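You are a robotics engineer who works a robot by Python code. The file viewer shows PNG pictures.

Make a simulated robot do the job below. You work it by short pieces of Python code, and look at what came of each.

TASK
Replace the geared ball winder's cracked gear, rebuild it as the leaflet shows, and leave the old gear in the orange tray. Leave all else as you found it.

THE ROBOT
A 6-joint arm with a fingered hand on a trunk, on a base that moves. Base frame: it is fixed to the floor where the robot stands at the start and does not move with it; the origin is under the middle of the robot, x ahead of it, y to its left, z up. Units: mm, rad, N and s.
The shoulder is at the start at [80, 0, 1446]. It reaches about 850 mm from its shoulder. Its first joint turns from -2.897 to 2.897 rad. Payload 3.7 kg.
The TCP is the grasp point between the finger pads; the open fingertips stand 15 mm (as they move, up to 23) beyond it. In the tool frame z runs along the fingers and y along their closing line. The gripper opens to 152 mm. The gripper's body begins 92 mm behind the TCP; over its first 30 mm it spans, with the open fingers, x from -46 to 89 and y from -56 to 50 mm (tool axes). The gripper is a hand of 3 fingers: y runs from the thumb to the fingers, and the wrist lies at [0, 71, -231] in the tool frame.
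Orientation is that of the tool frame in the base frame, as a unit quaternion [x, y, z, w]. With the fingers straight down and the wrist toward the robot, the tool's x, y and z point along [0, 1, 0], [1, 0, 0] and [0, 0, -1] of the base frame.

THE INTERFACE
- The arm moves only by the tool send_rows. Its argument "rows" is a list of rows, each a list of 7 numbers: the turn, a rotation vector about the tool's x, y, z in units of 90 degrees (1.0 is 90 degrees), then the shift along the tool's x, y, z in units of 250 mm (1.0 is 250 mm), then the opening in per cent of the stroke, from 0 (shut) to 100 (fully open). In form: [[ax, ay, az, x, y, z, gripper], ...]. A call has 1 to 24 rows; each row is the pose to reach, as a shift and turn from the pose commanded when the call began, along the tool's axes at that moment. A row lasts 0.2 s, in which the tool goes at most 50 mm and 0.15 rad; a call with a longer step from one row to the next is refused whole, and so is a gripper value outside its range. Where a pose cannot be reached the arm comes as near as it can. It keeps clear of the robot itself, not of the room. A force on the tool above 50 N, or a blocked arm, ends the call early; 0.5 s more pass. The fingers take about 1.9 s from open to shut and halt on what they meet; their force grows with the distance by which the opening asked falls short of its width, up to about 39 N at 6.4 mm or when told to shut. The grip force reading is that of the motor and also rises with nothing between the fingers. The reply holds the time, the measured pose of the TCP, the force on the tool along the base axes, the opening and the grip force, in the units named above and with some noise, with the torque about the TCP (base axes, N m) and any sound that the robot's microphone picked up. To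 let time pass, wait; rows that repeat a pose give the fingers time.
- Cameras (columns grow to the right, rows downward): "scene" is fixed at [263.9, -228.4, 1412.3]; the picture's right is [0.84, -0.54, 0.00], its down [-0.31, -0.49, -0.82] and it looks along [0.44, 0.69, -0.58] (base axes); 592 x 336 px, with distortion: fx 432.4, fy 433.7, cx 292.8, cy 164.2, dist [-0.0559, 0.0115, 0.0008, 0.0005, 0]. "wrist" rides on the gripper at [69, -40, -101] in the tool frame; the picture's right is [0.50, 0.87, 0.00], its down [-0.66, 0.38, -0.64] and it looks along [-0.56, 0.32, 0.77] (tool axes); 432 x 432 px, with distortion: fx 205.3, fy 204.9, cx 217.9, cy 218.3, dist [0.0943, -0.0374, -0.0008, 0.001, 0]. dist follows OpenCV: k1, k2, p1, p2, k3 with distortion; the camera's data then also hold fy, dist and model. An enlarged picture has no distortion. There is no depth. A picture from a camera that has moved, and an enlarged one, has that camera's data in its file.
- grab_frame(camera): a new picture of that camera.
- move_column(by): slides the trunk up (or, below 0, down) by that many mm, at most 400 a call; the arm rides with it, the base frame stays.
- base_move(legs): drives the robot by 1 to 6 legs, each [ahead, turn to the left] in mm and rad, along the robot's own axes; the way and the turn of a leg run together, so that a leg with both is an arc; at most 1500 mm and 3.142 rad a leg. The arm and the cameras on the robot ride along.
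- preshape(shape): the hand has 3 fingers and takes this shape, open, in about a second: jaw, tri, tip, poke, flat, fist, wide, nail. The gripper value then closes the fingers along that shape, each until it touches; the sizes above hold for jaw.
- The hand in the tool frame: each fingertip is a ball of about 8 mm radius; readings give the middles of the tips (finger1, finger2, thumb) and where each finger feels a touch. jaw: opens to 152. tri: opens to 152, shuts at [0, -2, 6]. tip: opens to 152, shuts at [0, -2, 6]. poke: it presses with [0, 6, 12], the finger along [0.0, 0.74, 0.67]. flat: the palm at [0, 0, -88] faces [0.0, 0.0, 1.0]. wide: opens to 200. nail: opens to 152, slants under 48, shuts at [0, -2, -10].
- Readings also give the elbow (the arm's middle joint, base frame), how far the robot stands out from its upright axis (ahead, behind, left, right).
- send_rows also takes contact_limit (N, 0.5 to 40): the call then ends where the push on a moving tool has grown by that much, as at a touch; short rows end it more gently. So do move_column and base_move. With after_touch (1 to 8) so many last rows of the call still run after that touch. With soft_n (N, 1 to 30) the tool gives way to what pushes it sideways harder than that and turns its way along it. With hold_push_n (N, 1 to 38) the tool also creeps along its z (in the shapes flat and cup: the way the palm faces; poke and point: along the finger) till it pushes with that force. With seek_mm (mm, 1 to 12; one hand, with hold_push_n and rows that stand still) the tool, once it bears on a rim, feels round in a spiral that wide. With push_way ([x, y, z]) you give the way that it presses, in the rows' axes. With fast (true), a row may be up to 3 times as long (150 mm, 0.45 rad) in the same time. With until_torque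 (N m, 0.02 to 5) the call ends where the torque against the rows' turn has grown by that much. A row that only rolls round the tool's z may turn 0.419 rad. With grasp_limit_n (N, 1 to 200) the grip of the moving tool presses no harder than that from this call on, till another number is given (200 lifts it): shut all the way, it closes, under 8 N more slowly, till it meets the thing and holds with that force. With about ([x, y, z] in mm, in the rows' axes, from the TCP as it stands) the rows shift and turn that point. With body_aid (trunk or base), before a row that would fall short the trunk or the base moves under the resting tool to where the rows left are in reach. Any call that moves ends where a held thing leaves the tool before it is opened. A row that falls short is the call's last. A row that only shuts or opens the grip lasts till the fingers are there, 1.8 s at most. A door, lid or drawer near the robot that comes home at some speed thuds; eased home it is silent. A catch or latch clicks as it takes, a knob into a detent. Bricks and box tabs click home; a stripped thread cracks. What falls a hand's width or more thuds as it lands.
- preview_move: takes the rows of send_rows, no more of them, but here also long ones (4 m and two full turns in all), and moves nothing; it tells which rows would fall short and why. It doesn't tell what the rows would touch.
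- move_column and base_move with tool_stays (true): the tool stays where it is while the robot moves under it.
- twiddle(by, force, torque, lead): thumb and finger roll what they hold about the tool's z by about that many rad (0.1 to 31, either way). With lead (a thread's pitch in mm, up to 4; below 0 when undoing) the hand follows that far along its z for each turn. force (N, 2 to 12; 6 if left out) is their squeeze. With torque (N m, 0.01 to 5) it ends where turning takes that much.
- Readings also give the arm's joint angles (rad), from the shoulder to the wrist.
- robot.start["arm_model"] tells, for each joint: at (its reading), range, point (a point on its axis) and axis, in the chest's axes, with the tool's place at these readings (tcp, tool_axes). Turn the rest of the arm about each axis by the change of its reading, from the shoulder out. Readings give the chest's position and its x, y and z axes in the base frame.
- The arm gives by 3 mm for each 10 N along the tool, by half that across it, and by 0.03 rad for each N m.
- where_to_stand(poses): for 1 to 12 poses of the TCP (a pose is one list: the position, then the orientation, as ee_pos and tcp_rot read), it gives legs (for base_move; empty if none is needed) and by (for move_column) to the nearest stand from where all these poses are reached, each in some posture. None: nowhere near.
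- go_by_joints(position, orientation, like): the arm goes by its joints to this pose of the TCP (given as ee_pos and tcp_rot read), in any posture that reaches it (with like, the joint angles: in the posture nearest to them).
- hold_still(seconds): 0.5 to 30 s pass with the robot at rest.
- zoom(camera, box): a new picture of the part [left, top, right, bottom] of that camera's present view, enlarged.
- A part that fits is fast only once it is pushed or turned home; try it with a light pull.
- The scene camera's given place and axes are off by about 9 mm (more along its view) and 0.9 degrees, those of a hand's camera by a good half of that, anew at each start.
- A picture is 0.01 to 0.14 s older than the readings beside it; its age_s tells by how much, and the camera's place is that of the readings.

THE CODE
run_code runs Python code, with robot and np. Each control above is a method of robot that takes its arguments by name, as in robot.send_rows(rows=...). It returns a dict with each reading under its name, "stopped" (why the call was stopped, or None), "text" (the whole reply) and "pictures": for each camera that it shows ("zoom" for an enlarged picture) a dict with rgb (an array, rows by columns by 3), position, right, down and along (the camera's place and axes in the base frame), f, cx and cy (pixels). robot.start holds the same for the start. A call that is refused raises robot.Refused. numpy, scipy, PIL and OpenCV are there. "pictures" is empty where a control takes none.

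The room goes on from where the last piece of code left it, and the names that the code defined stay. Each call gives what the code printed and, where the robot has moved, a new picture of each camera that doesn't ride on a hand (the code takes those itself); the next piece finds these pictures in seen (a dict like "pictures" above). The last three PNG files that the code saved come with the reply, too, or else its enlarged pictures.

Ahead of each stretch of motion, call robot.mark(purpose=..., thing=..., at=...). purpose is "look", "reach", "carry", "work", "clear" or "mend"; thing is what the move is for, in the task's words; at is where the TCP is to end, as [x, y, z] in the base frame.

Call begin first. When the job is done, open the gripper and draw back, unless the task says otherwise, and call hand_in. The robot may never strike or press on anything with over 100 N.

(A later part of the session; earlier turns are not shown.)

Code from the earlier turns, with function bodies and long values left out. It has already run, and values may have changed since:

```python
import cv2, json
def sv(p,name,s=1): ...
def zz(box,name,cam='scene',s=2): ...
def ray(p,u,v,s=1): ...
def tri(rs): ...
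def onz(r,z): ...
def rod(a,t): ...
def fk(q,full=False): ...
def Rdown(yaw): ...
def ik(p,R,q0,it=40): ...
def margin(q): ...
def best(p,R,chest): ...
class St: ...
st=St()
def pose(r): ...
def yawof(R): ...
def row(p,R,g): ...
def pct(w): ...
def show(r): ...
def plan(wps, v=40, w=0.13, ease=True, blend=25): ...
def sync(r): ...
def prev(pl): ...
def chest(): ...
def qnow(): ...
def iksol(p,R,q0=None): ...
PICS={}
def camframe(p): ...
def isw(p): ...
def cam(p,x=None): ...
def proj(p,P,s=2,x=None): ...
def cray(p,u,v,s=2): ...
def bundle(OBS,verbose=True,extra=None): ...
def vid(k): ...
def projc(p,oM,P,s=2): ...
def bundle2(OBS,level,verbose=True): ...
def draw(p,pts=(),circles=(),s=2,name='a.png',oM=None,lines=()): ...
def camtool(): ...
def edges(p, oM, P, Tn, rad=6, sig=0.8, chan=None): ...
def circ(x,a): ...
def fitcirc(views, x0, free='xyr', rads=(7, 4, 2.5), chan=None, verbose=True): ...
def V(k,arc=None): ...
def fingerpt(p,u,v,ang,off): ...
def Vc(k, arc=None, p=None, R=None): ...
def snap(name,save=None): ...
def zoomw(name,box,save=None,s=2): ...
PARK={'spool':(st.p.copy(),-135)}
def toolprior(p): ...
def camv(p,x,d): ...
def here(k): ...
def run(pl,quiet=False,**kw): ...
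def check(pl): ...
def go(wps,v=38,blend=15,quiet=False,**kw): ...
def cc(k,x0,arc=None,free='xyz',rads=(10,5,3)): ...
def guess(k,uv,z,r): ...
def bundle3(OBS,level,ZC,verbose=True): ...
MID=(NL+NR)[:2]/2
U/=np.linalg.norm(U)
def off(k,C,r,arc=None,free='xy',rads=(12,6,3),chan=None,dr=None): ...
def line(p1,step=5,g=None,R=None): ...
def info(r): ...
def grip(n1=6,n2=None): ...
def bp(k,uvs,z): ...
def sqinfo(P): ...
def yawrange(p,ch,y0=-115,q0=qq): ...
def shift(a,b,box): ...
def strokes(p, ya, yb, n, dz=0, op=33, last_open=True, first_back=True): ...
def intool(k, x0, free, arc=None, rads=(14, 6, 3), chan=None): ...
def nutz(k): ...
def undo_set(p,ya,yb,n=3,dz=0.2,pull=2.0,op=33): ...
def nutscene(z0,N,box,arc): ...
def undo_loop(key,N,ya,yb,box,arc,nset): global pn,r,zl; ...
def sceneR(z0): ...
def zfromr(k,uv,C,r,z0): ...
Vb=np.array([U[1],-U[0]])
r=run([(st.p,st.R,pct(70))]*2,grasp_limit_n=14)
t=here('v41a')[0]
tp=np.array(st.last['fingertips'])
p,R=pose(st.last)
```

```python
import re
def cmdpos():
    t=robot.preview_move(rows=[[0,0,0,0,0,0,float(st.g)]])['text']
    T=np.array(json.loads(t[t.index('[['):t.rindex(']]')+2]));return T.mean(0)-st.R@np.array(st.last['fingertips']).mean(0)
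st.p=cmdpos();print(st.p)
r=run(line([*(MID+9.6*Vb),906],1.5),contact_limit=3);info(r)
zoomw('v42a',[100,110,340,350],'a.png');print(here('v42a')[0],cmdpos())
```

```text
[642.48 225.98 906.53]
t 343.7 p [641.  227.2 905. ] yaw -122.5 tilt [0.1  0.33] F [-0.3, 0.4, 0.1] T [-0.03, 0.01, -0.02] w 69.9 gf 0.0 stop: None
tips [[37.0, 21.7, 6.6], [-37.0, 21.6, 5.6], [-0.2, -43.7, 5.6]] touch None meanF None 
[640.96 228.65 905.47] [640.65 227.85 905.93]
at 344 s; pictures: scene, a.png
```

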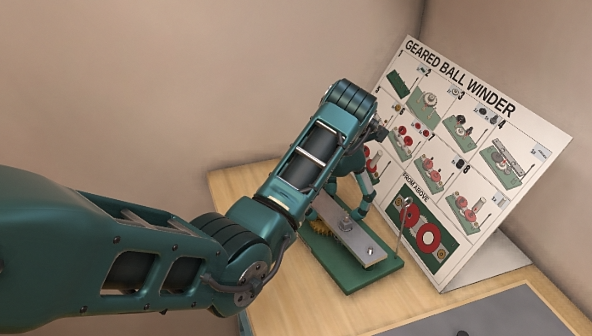

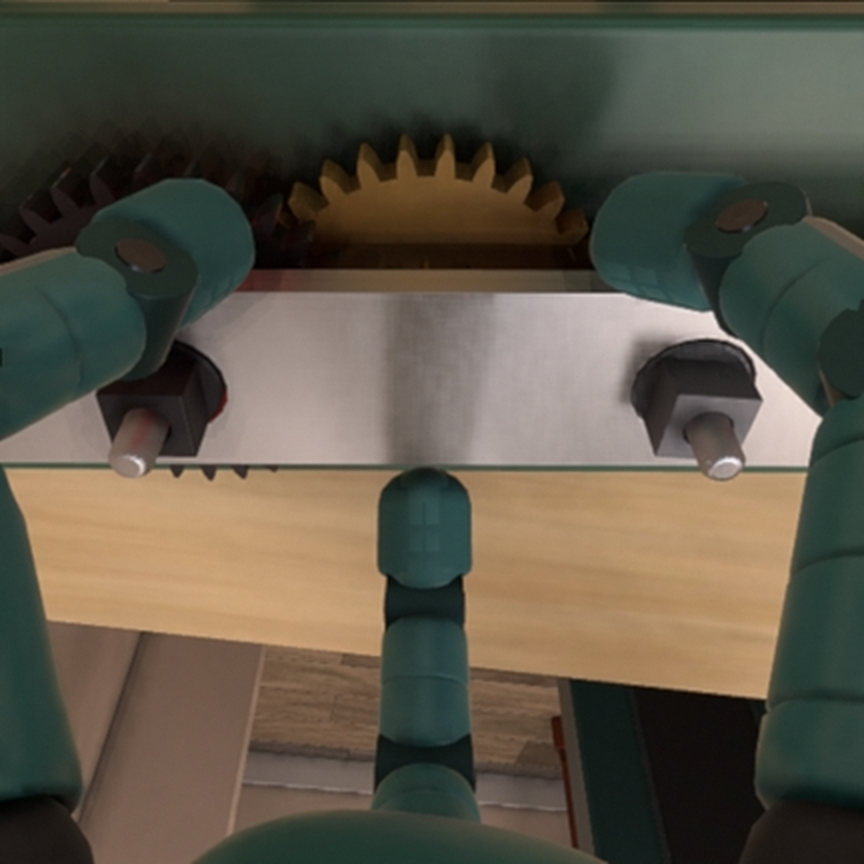

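```python
robot.mark(purpose='reach',thing='bridge',at=[*(MID+9.6*Vb),906])
r=run([(st.p,st.R,pct(56))]*3,grasp_limit_n=14);info(r)
zoomw('v43a',[100,110,340,350],'a.png');zz([290,180,380,260],'b.png');
```

```text
t 345.4 p [641.8 229.4 906.9] yaw -122.3 tilt [0.49 0.45] F [1.4, -0.6, 3.9] T [0.03, -0.05, 0.09] w 54.1 gf 1.8 stop: None
tips [[27.7, 16.2, 4.7], [-34.3, 19.1, 6.6], [-0.9, -31.8, 5.3]] touch [[24.6, 19.0, 11.2], [-28.4, 16.2, 7.2], [-4.3, -30.1, 11.1]] meanF [1.3, -0.44, 1.75]
at 345 s; pictures: scene, a.png, b.png
```

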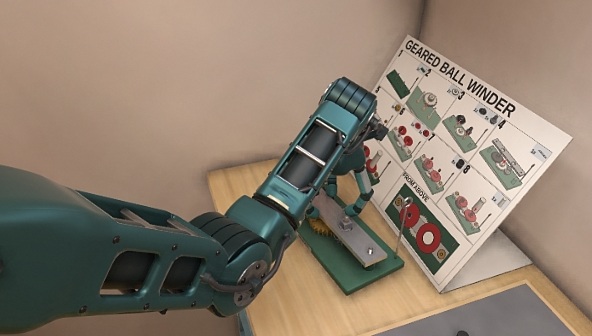

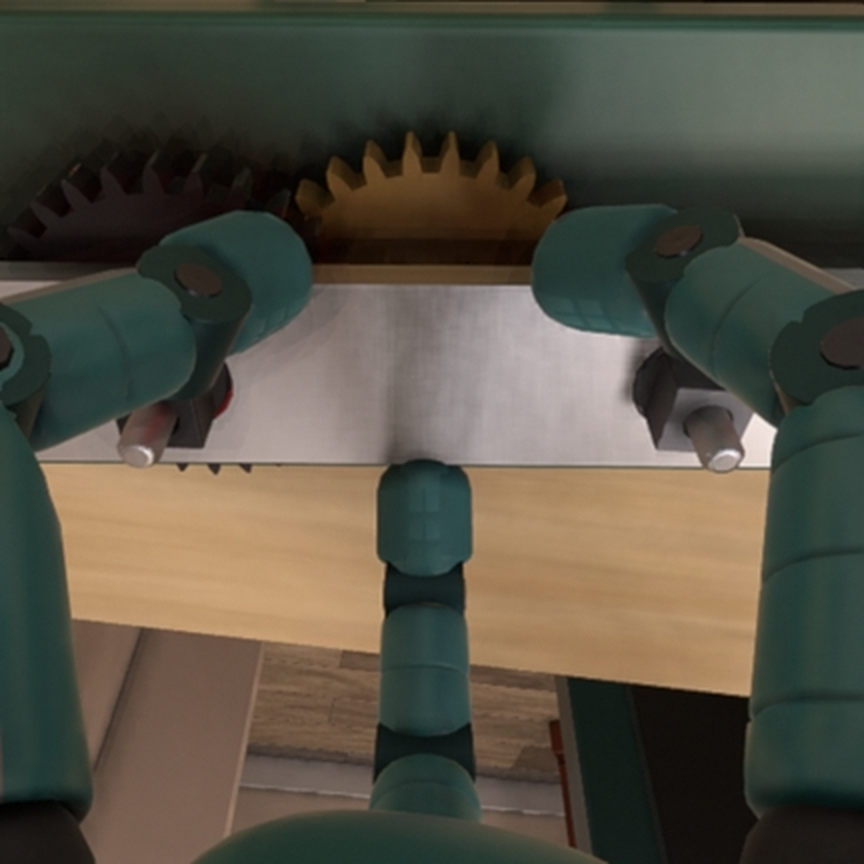

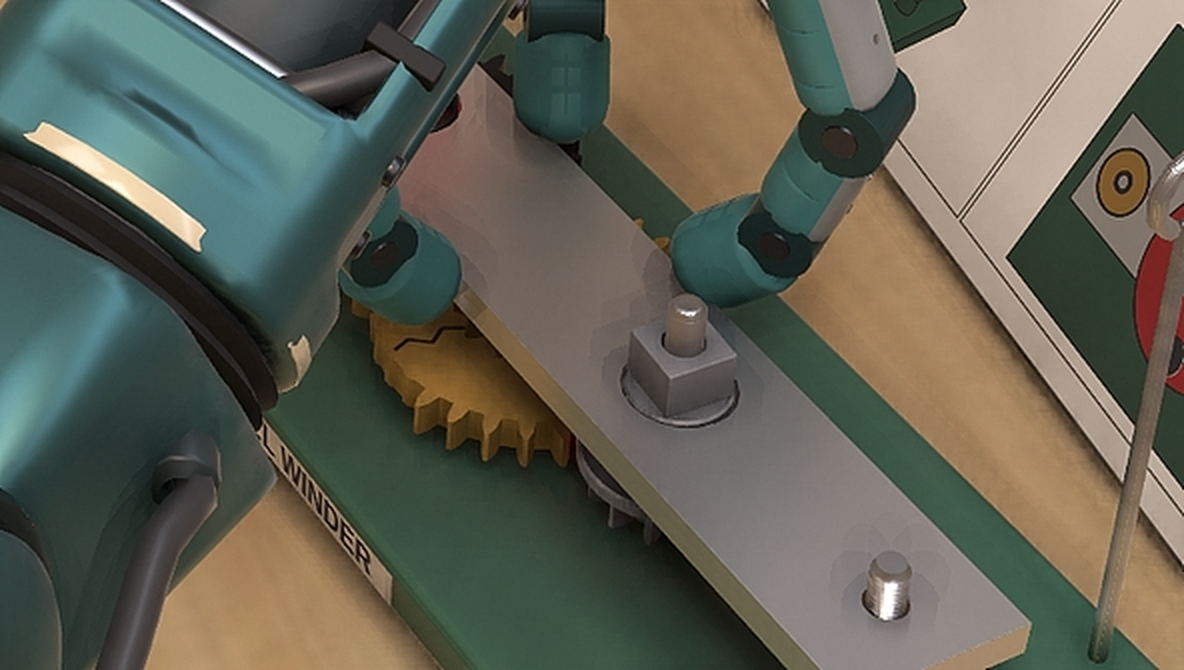

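```python
BG=MID+9.3*Vb-22*U
robot.mark(purpose='mend',thing='bridge',at=[*BG,900.7])
r=run([(st.p,st.R,pct(72))],quiet=True)
r=run(line([*BG,906],8),quiet=True)
r=run(line([*BG,900.7],2),contact_limit=2.5);info(r)
zoomw('v44a',[90,110,350,370],'a.png');zz([290,180,380,260],'b.png');print(here('v44a')[0])
```

```text
t 349.2 p [639.7 206.  900.3] yaw -122.8 tilt [ 0.08 -0.14] F [0.0, 0.1, 0.2] T [0.0, 0.02, 0.01] w 71.6 gf 0.1 stop: None
tips [[38.0, 21.3, 6.5], [-38.1, 21.9, 6.1], [-0.2, -44.1, 6.0]] touch None meanF None 
[639.65 206.1  900.47]
at 349 s; pictures: scene, a.png, b.png
```

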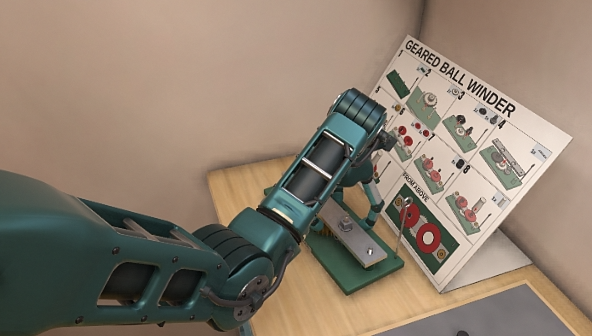

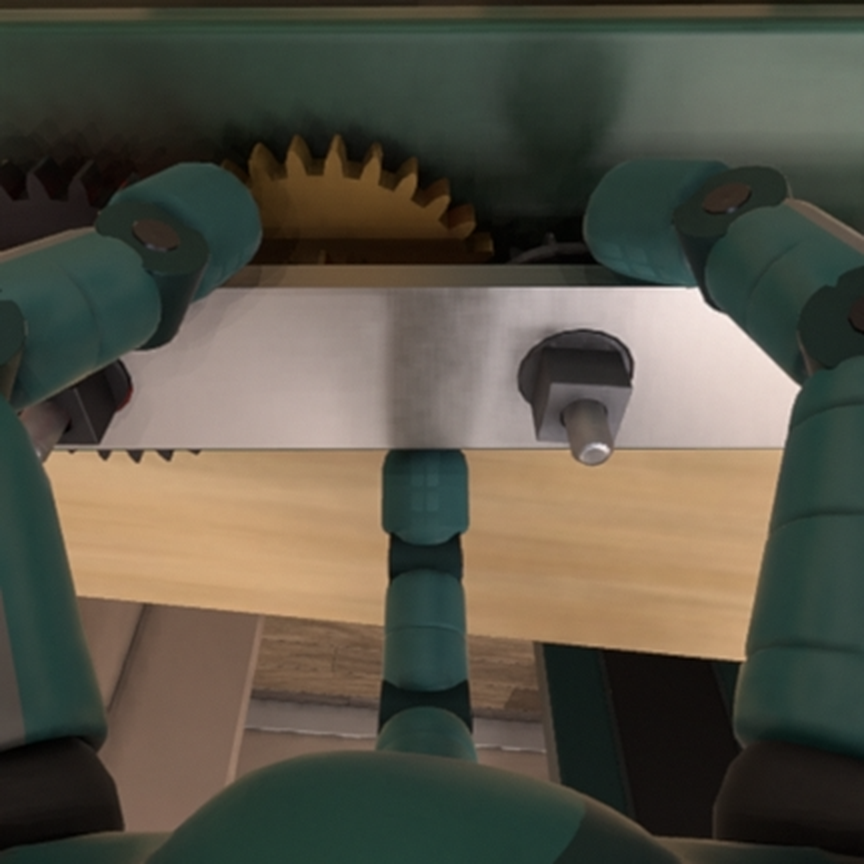

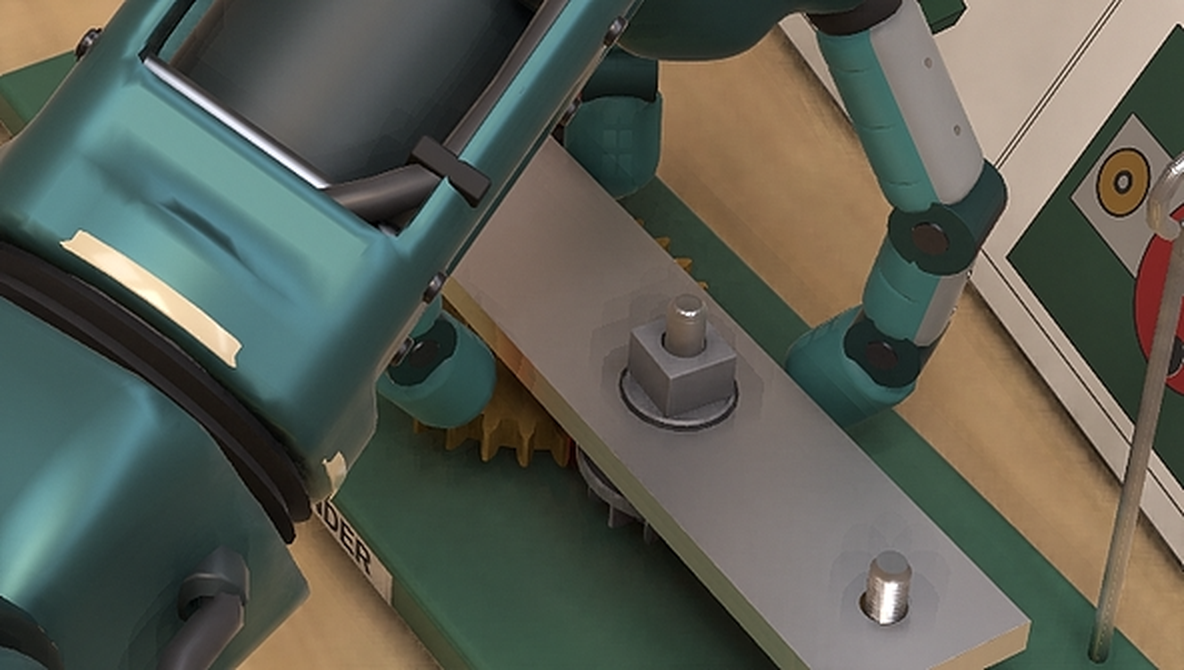

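```python
p=st.p+[0,0,-0.8]
r=run([(p,st.R,pct(72))]+[(p,st.R,pct(57))]*3,grasp_limit_n=14);info(r)
zoomw('v45a',[90,110,350,370],'a.png');zz([290,180,380,260],'b.png');
```

```text
t 351.1 p [640.1 205.8 899.8] yaw -122.8 tilt [ 0.22 -0.06] F [3.0, -0.2, 0.3] T [0.02, -0.03, 0.03] w 59.9 gf 13.0 stop: None
tips [[29.1, 16.9, 5.4], [-34.3, 20.0, 6.0], [0.1, -34.8, 4.9]] touch [[24.7, 20.4, 5.7], [-28.7, 16.4, 5.9], [-6.2, -32.0, 5.1]] meanF [2.89, -0.1, 0.12]
at 351 s; pictures: scene, a.png, b.png
```

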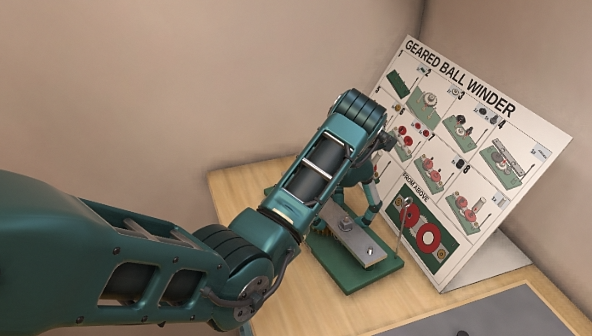

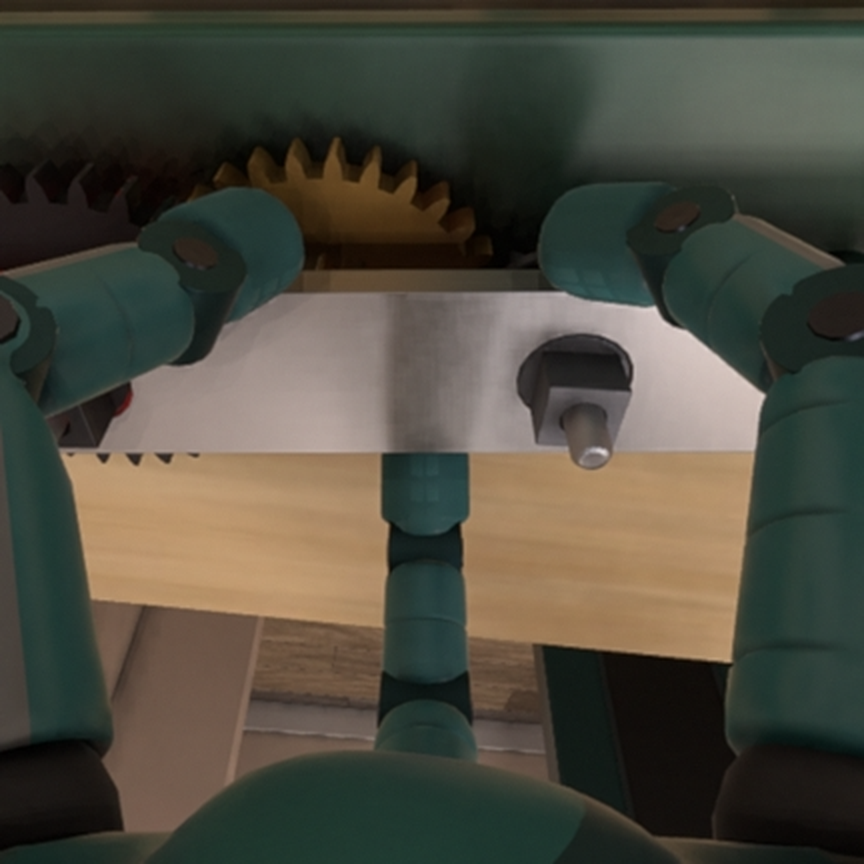

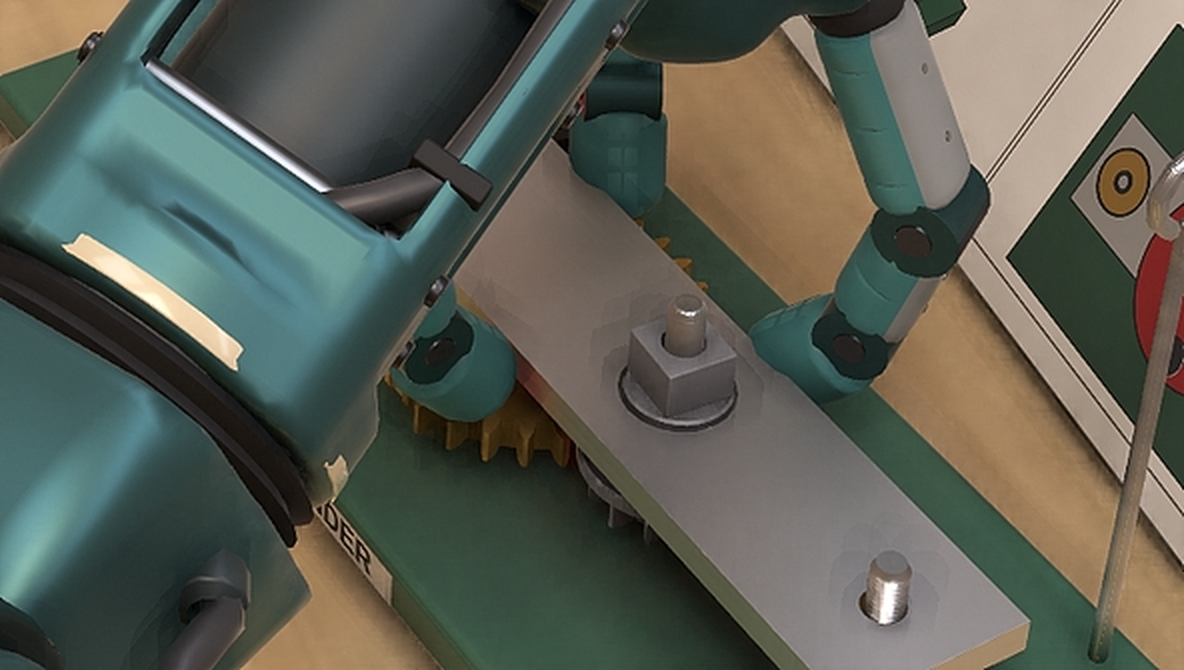

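```python
robot.mark(purpose='work',thing='bridge',at=[*BG,935])
p=st.p+[1.4,0,0];g=st.g;R=st.R
r=run([(p+[0,0,dz],R,g) for dz in (1,3,5,7,7,7)],contact_limit=10);info(r)
zoomw('v46a',[90,110,350,370],'a.png');snap('v46','c.png');PICS['S18']=zz([310,200,400,280],'b.png');
```

```text
t 352.8 p [640.3 207.  908.4] yaw -122.5 tilt [ 0.22 -0.06] F [-1.3, 0.2, 3.7] T [-0.05, -0.01, 0.12] w 57.1 gf 2.4 stop: None
tips [[28.6, 16.0, 4.7], [-33.1, 19.4, 6.3], [-0.2, -32.7, 4.2]] touch [[25.1, 18.9, 12.0], [-26.9, 15.1, 7.3], [-4.8, -30.8, 11.2]] meanF [-0.25, 0.41, 1.75]
at 353 s; pictures: scene, a.png, c.png, b.png
```

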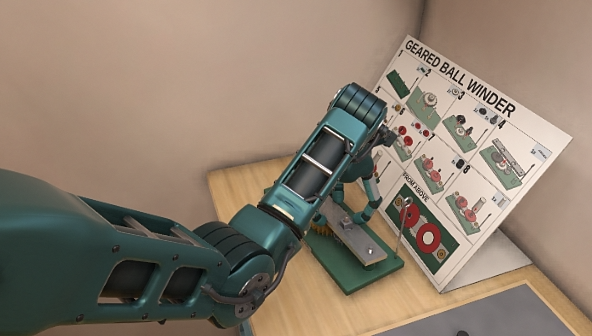

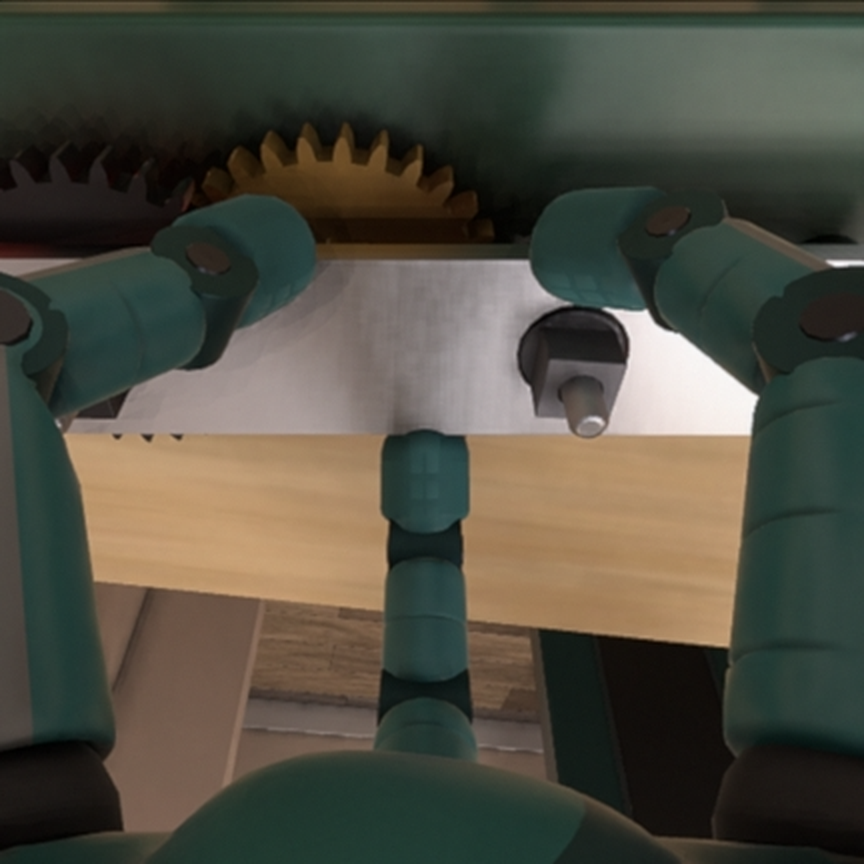

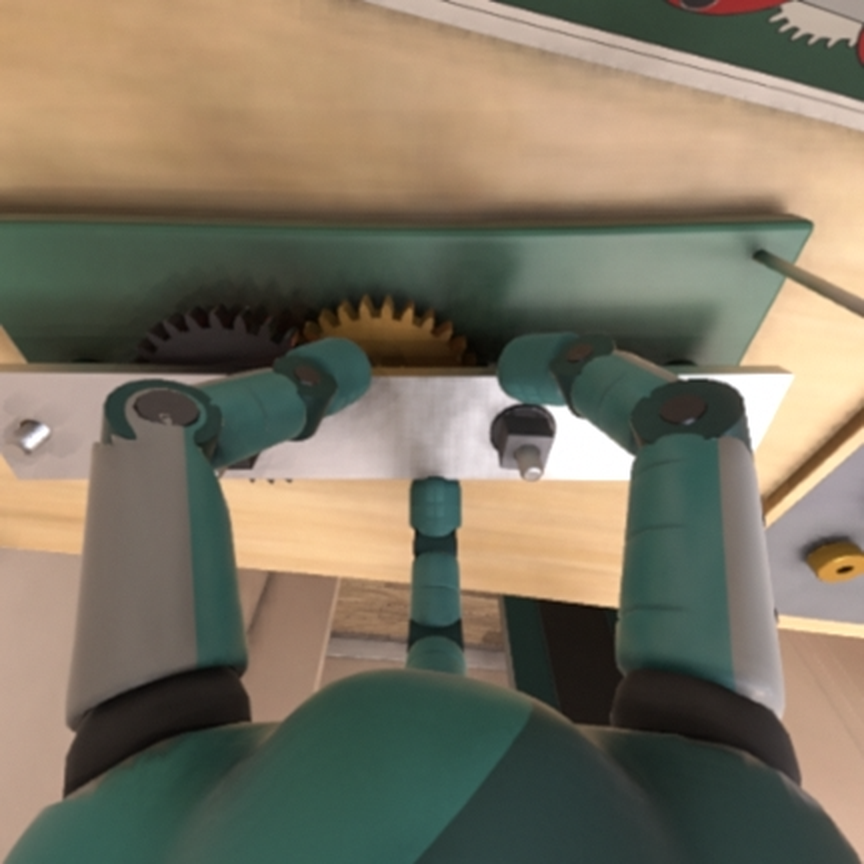

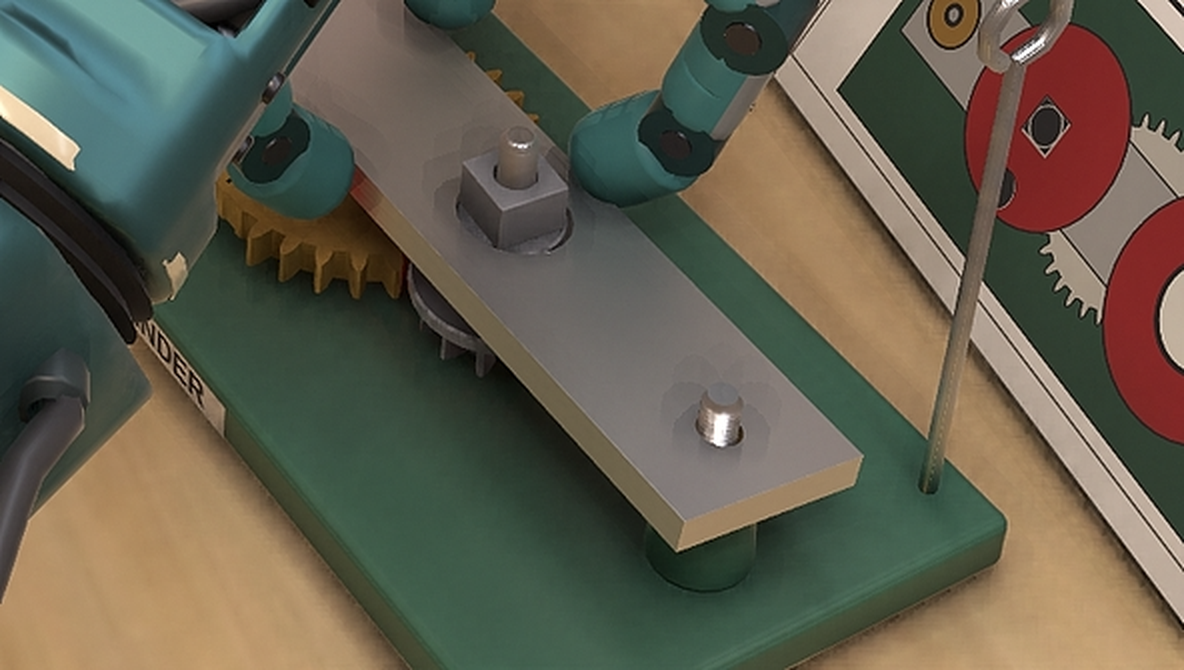

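```python
BG=MID+23.2*Vb-4*U
robot.mark(purpose='mend',thing='bridge',at=[*BG,899.5])
p=st.p.copy()
r=run([(p+[0,0,-2],st.R,pct(66)),(p+[0,0,-2],st.R,pct(100))],quiet=True)
r=run(line([*BG,904.5],8),quiet=True)
r=run(line([*BG,899.5],2),contact_limit=2.5);info(r)
zoomw('v47a',[70,90,370,390],'a.png');zz([290,180,390,270],'b.png');t=here('v47a')[0];print(t,(t[:2]-MID)@Vb,(t[:2]-MID)@U)
```

```text
t 356.0 p [654.1 224.5 899.4] yaw -122.8 tilt [ 0.08 -0.14] F [0.0, 0.5, 0.2] T [0.02, -0.03, 0.02] w 100.1 gf 0.2 stop: None
tips [[50.8, 28.7, 5.4], [-50.9, 28.7, 6.2], [-0.3, -57.6, 5.6]] touch None meanF None 
[653.55 224.33 898.87] 22.879040379987988 -3.0529795503586814
at 356 s; pictures: scene, a.png, b.png
```

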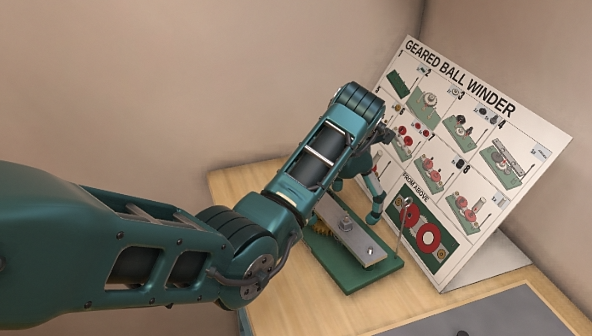

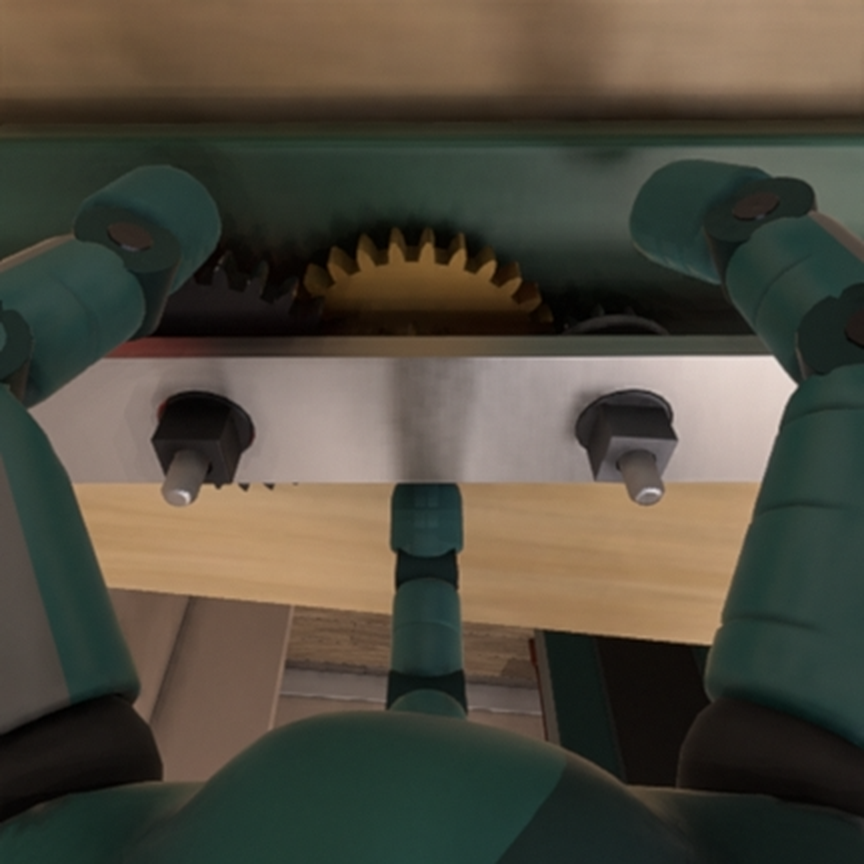

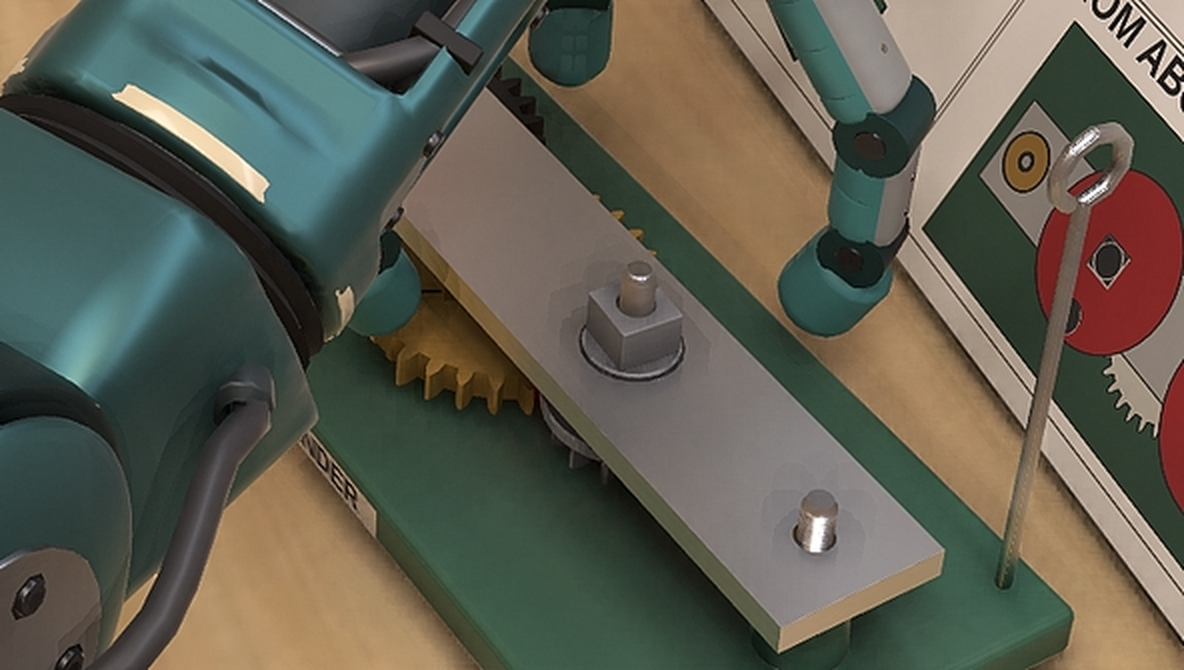

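```python
robot.mark(purpose='reach',thing='bridge',at=[*BG,899.5])
r=run([(st.p,st.R,0)]*5,grasp_limit_n=18);info(r)
zoomw('v48a',[90,110,350,370],'a.png');zz([290,180,390,270],'b.png');
```

```text
t 360.5 p [655.3 223.7 897.4] yaw -122.8 tilt [ 0.08 -0.14] F [2.8, 0.1, 0.5] T [-0.01, -0.03, 0.03] w 22.5 gf 13.6 stop: None
tips [[6.4, 2.4, 5.0], [-45.2, 26.1, 6.4], [0.0, -5.9, 5.1]] touch [None, [-39.6, 23.3, 6.7], None] meanF [0.46, -0.1, 0.05]
at 361 s; pictures: scene, a.png, b.png
```

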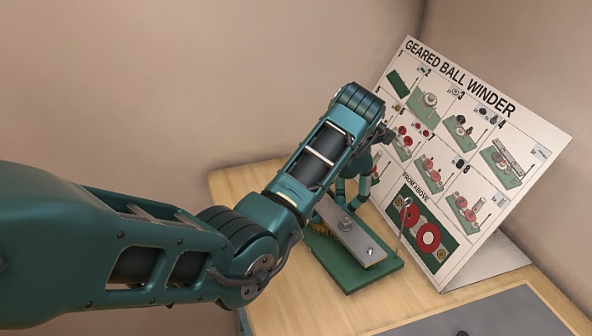

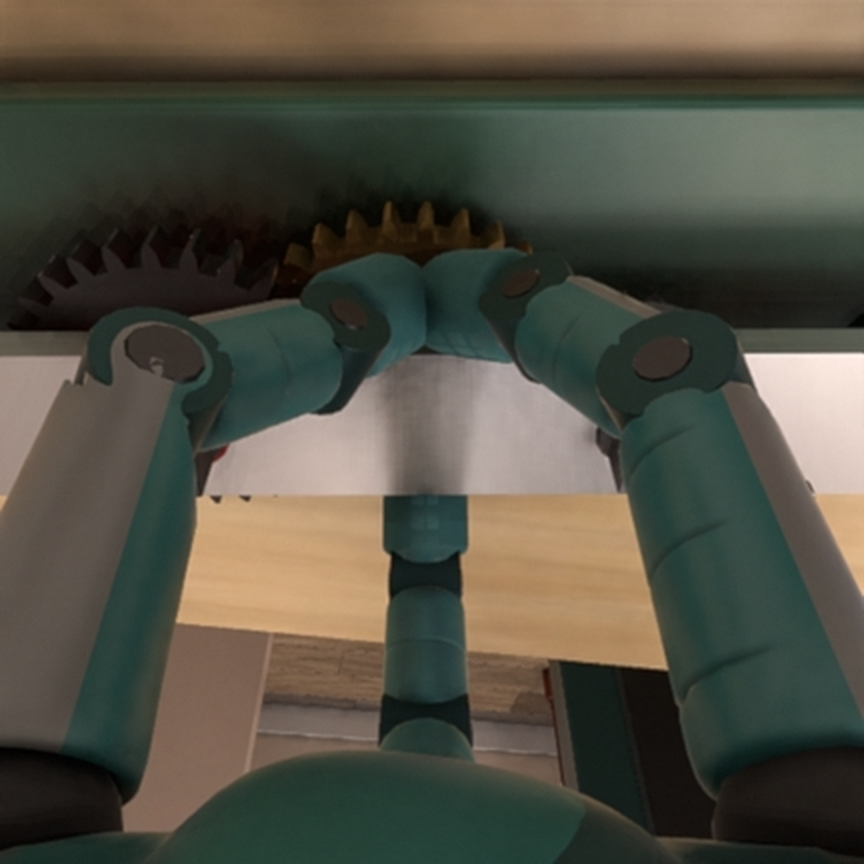

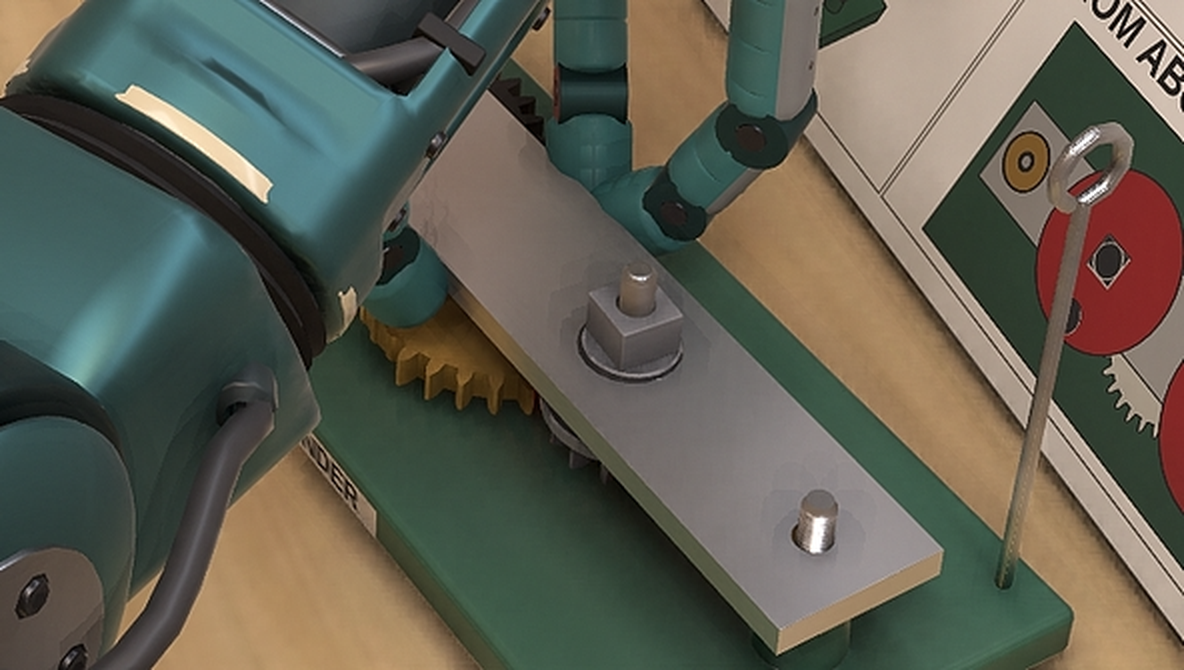

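```python
r=run([(st.p,st.R,0)]*5,grasp_limit_n=30);info(r)
zoomw('v49a',[90,110,350,370],'a.png');zz([290,180,390,270],'b.png');
```

```text
t 362.0 p [655.3 223.7 897.3] yaw -122.8 tilt [ 0.11 -0.03] F [0.7, 0.2, -1.0] T [-0.02, -0.05, -0.03] w 23.3 gf 21.8 stop: None
tips [[5.1, 3.2, 5.2], [-45.2, 26.1, 6.4], [0.3, -6.5, 4.4]] touch [None, [-40.1, 23.4, 6.2], None] meanF [1.86, -0.29, 0.31]
at 362 s; pictures: scene, a.png, b.png
```

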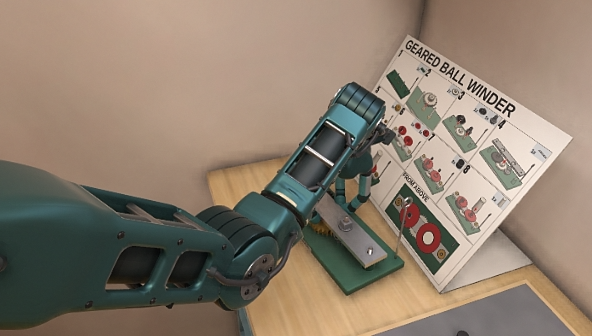

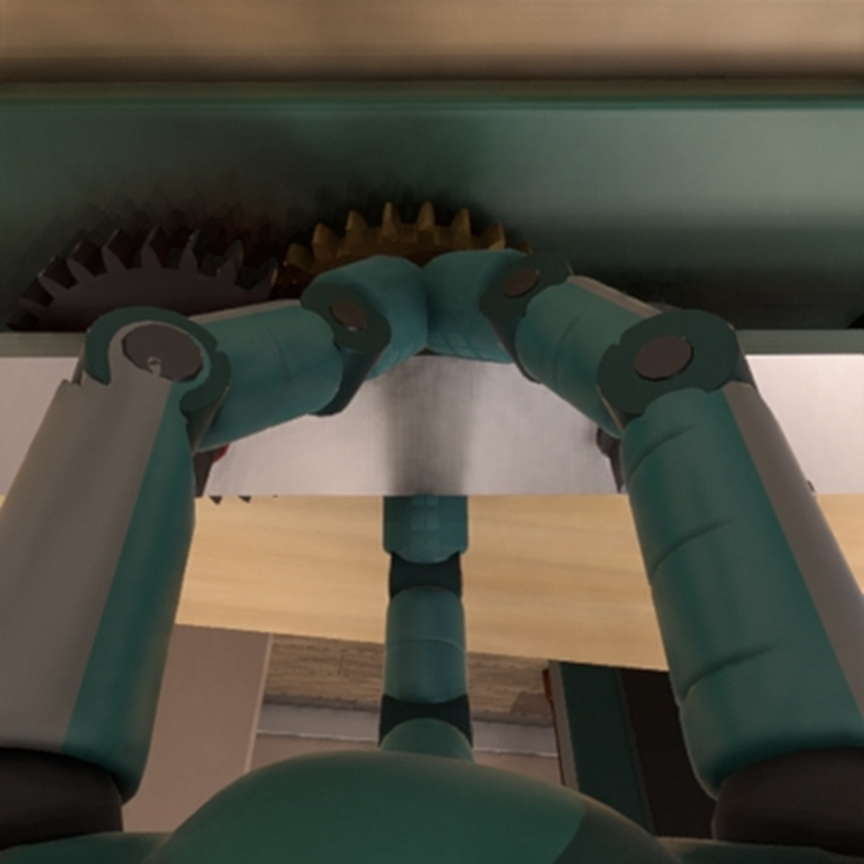

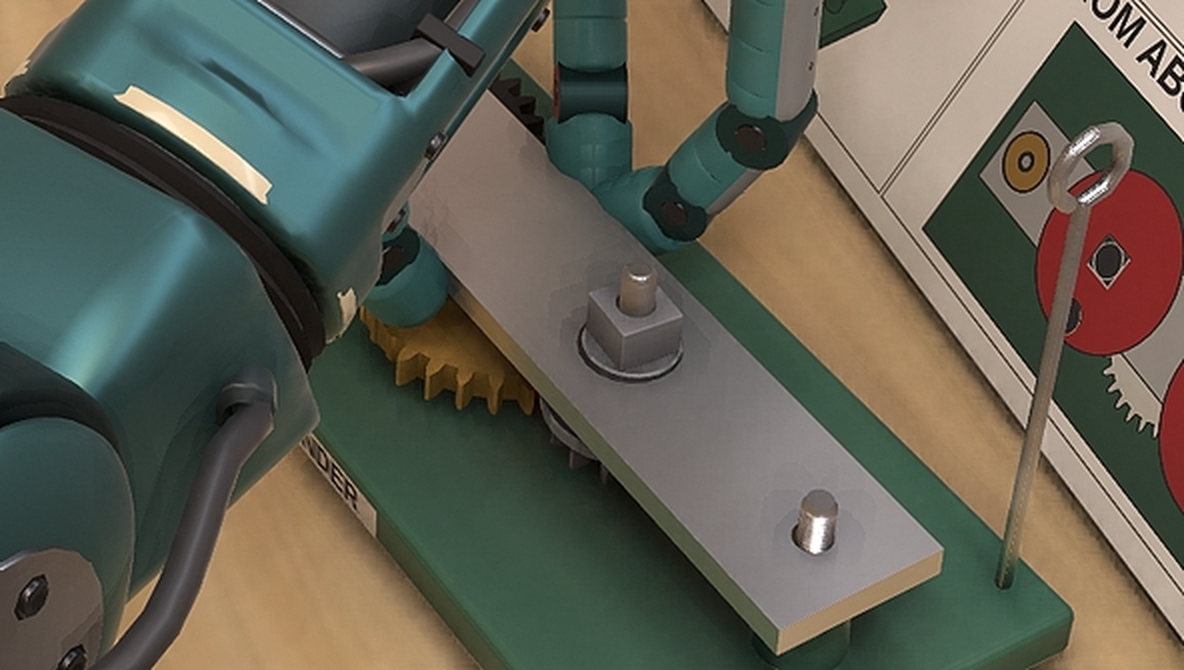

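```python
robot.mark(purpose='work',thing='bridge',at=[*BG,935])
p=st.p+[0.8,0,0];R=st.R
r=run([(p+[0,0,dz],R,0) for dz in (1,3,5,6,6,6,6)],contact_limit=10);info(r)
zoomw('v50a',[90,110,350,370],'a.png');snap('v50','c.png');zz([290,180,390,270],'b.png');
```

```text
t 363.6 p [654.7 222.1 903.4] yaw -122.8 tilt [ 0.22 -0.06] F [1.2, -0.5, -2.1] T [0.0, -0.07, -0.02] w 23.1 gf 29.9 stop: None
tips [[5.1, 3.2, 5.2], [-44.1, 26.4, 6.6], [0.3, -6.5, 4.4]] touch [None, [-40.0, 22.8, 5.8], None] meanF [0.48, -0.09, -2.4]
at 364 s; pictures: scene, a.png, c.png, b.png
```

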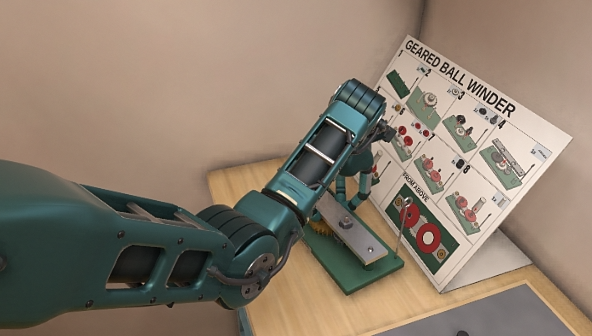

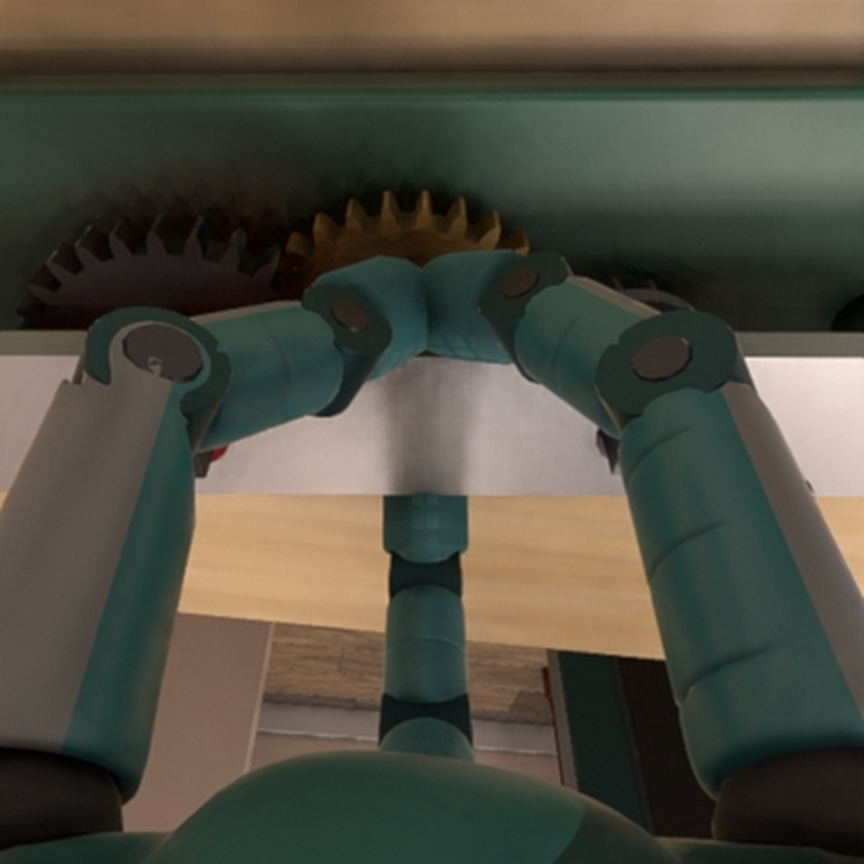

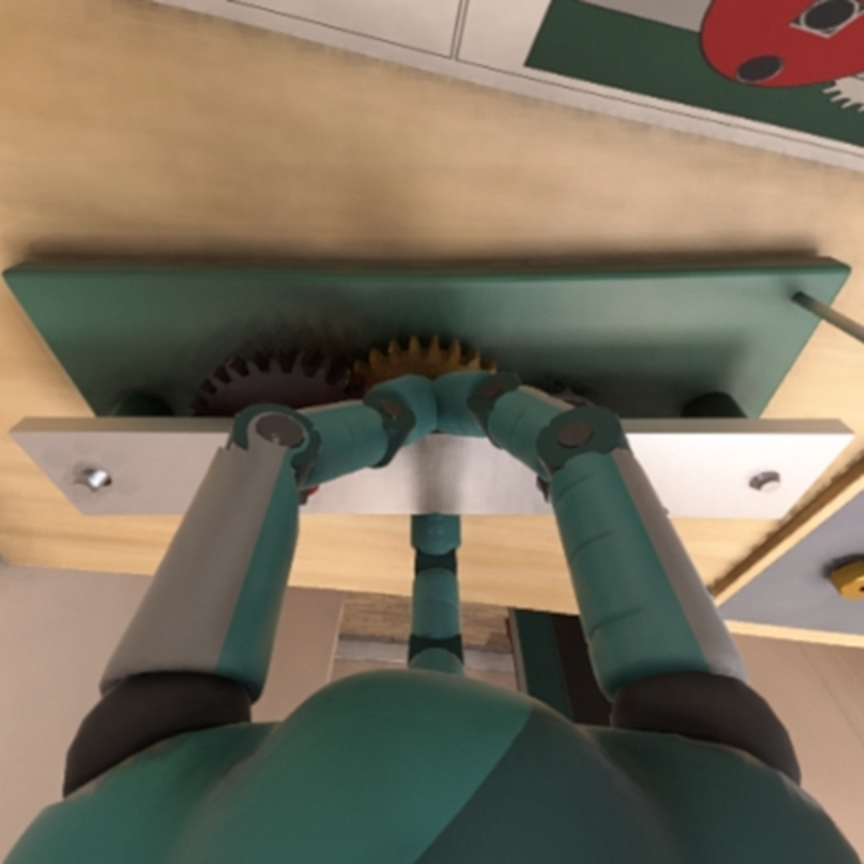

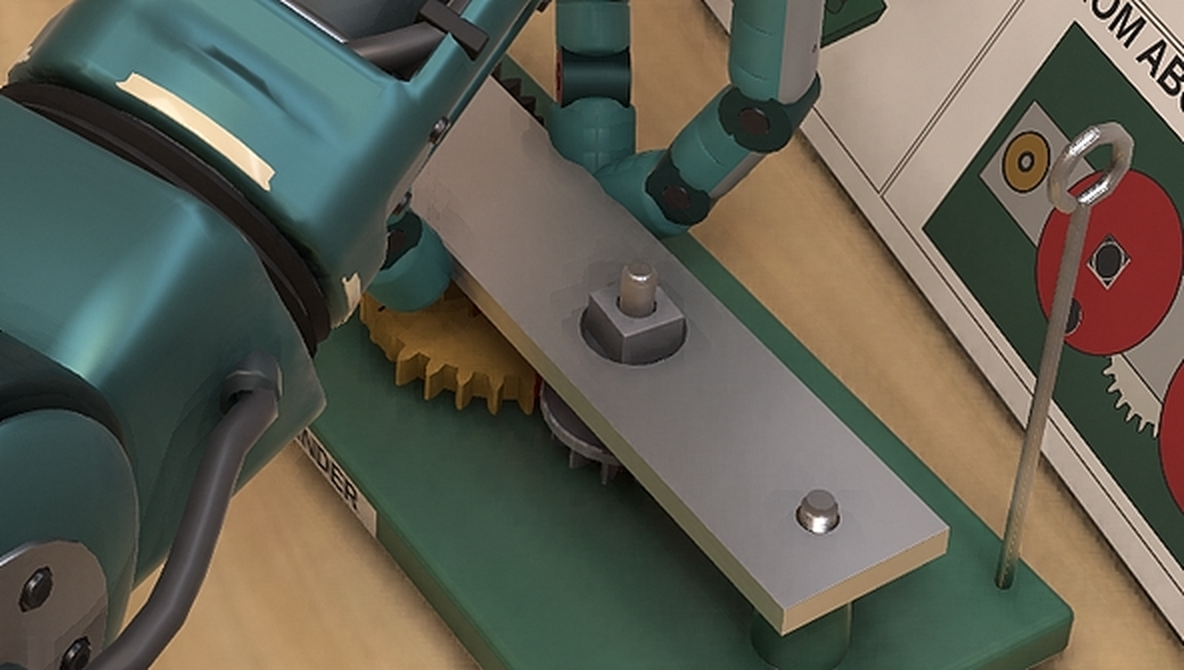

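```python
p=st.p.copy()
r=run([(p+[0,0,dz],R,0) for dz in (4,9,14,19,24,29)],contact_limit=6);info(r)
zoomw('v51a',[90,110,350,370]);snap('v51','c.png');zz([270,150,400,280],'b.png')
P=bp('m8a',[(358,377),(473,389),(457,480),(349,469)],868);print('platter',sqinfo(P));PARK['platter_sq']=sqinfo(P)
P=bp('m10a',[(376,348),(471,351),(467,427),(374,424)],867.6);print('crank',sqinfo(P),bp('m10a',[(415,655)],900));PARK['crank_sq']=sqinfo(P)
print('capL',bp('m6a',[(395,424)],869.5),'capR',bp('m5a',[(414,421)],869.5),'nutL',bp('m12a',[(420,427)],870))
```

```text
t 365.2 p [653.2 222.4 935. ] yaw -122.8 tilt [ 0.22 -0.06] F [0.1, 0.8, -1.9] T [-0.01, -0.11, 0.03] w 23.1 gf 29.9 stop: None
tips [[5.1, 3.2, 5.2], [-44.1, 26.4, 6.6], [0.3, -6.5, 4.4]] touch [None, [-40.3, 22.8, 6.0], None] meanF None 
platter (array([ 546.35, -232.96,  868.  ]), np.float64(-32.28363317626122), array([16.6 , 16.64, 16.7 , 16.77]))
crank (array([ 546.14, -127.63,  867.6 ]), np.float64(-22.155914024081607), array([16.72, 16.05, 16.79, 16.93])) [[ 516.3  -115.46  900.  ]]
capL [[600.72 -50.76 869.5 ]] capR [[651.43 -64.88 869.5 ]] nutL [[546.25 -34.76 870.  ]]
at 365 s; pictures: scene, c.png, b.png
```

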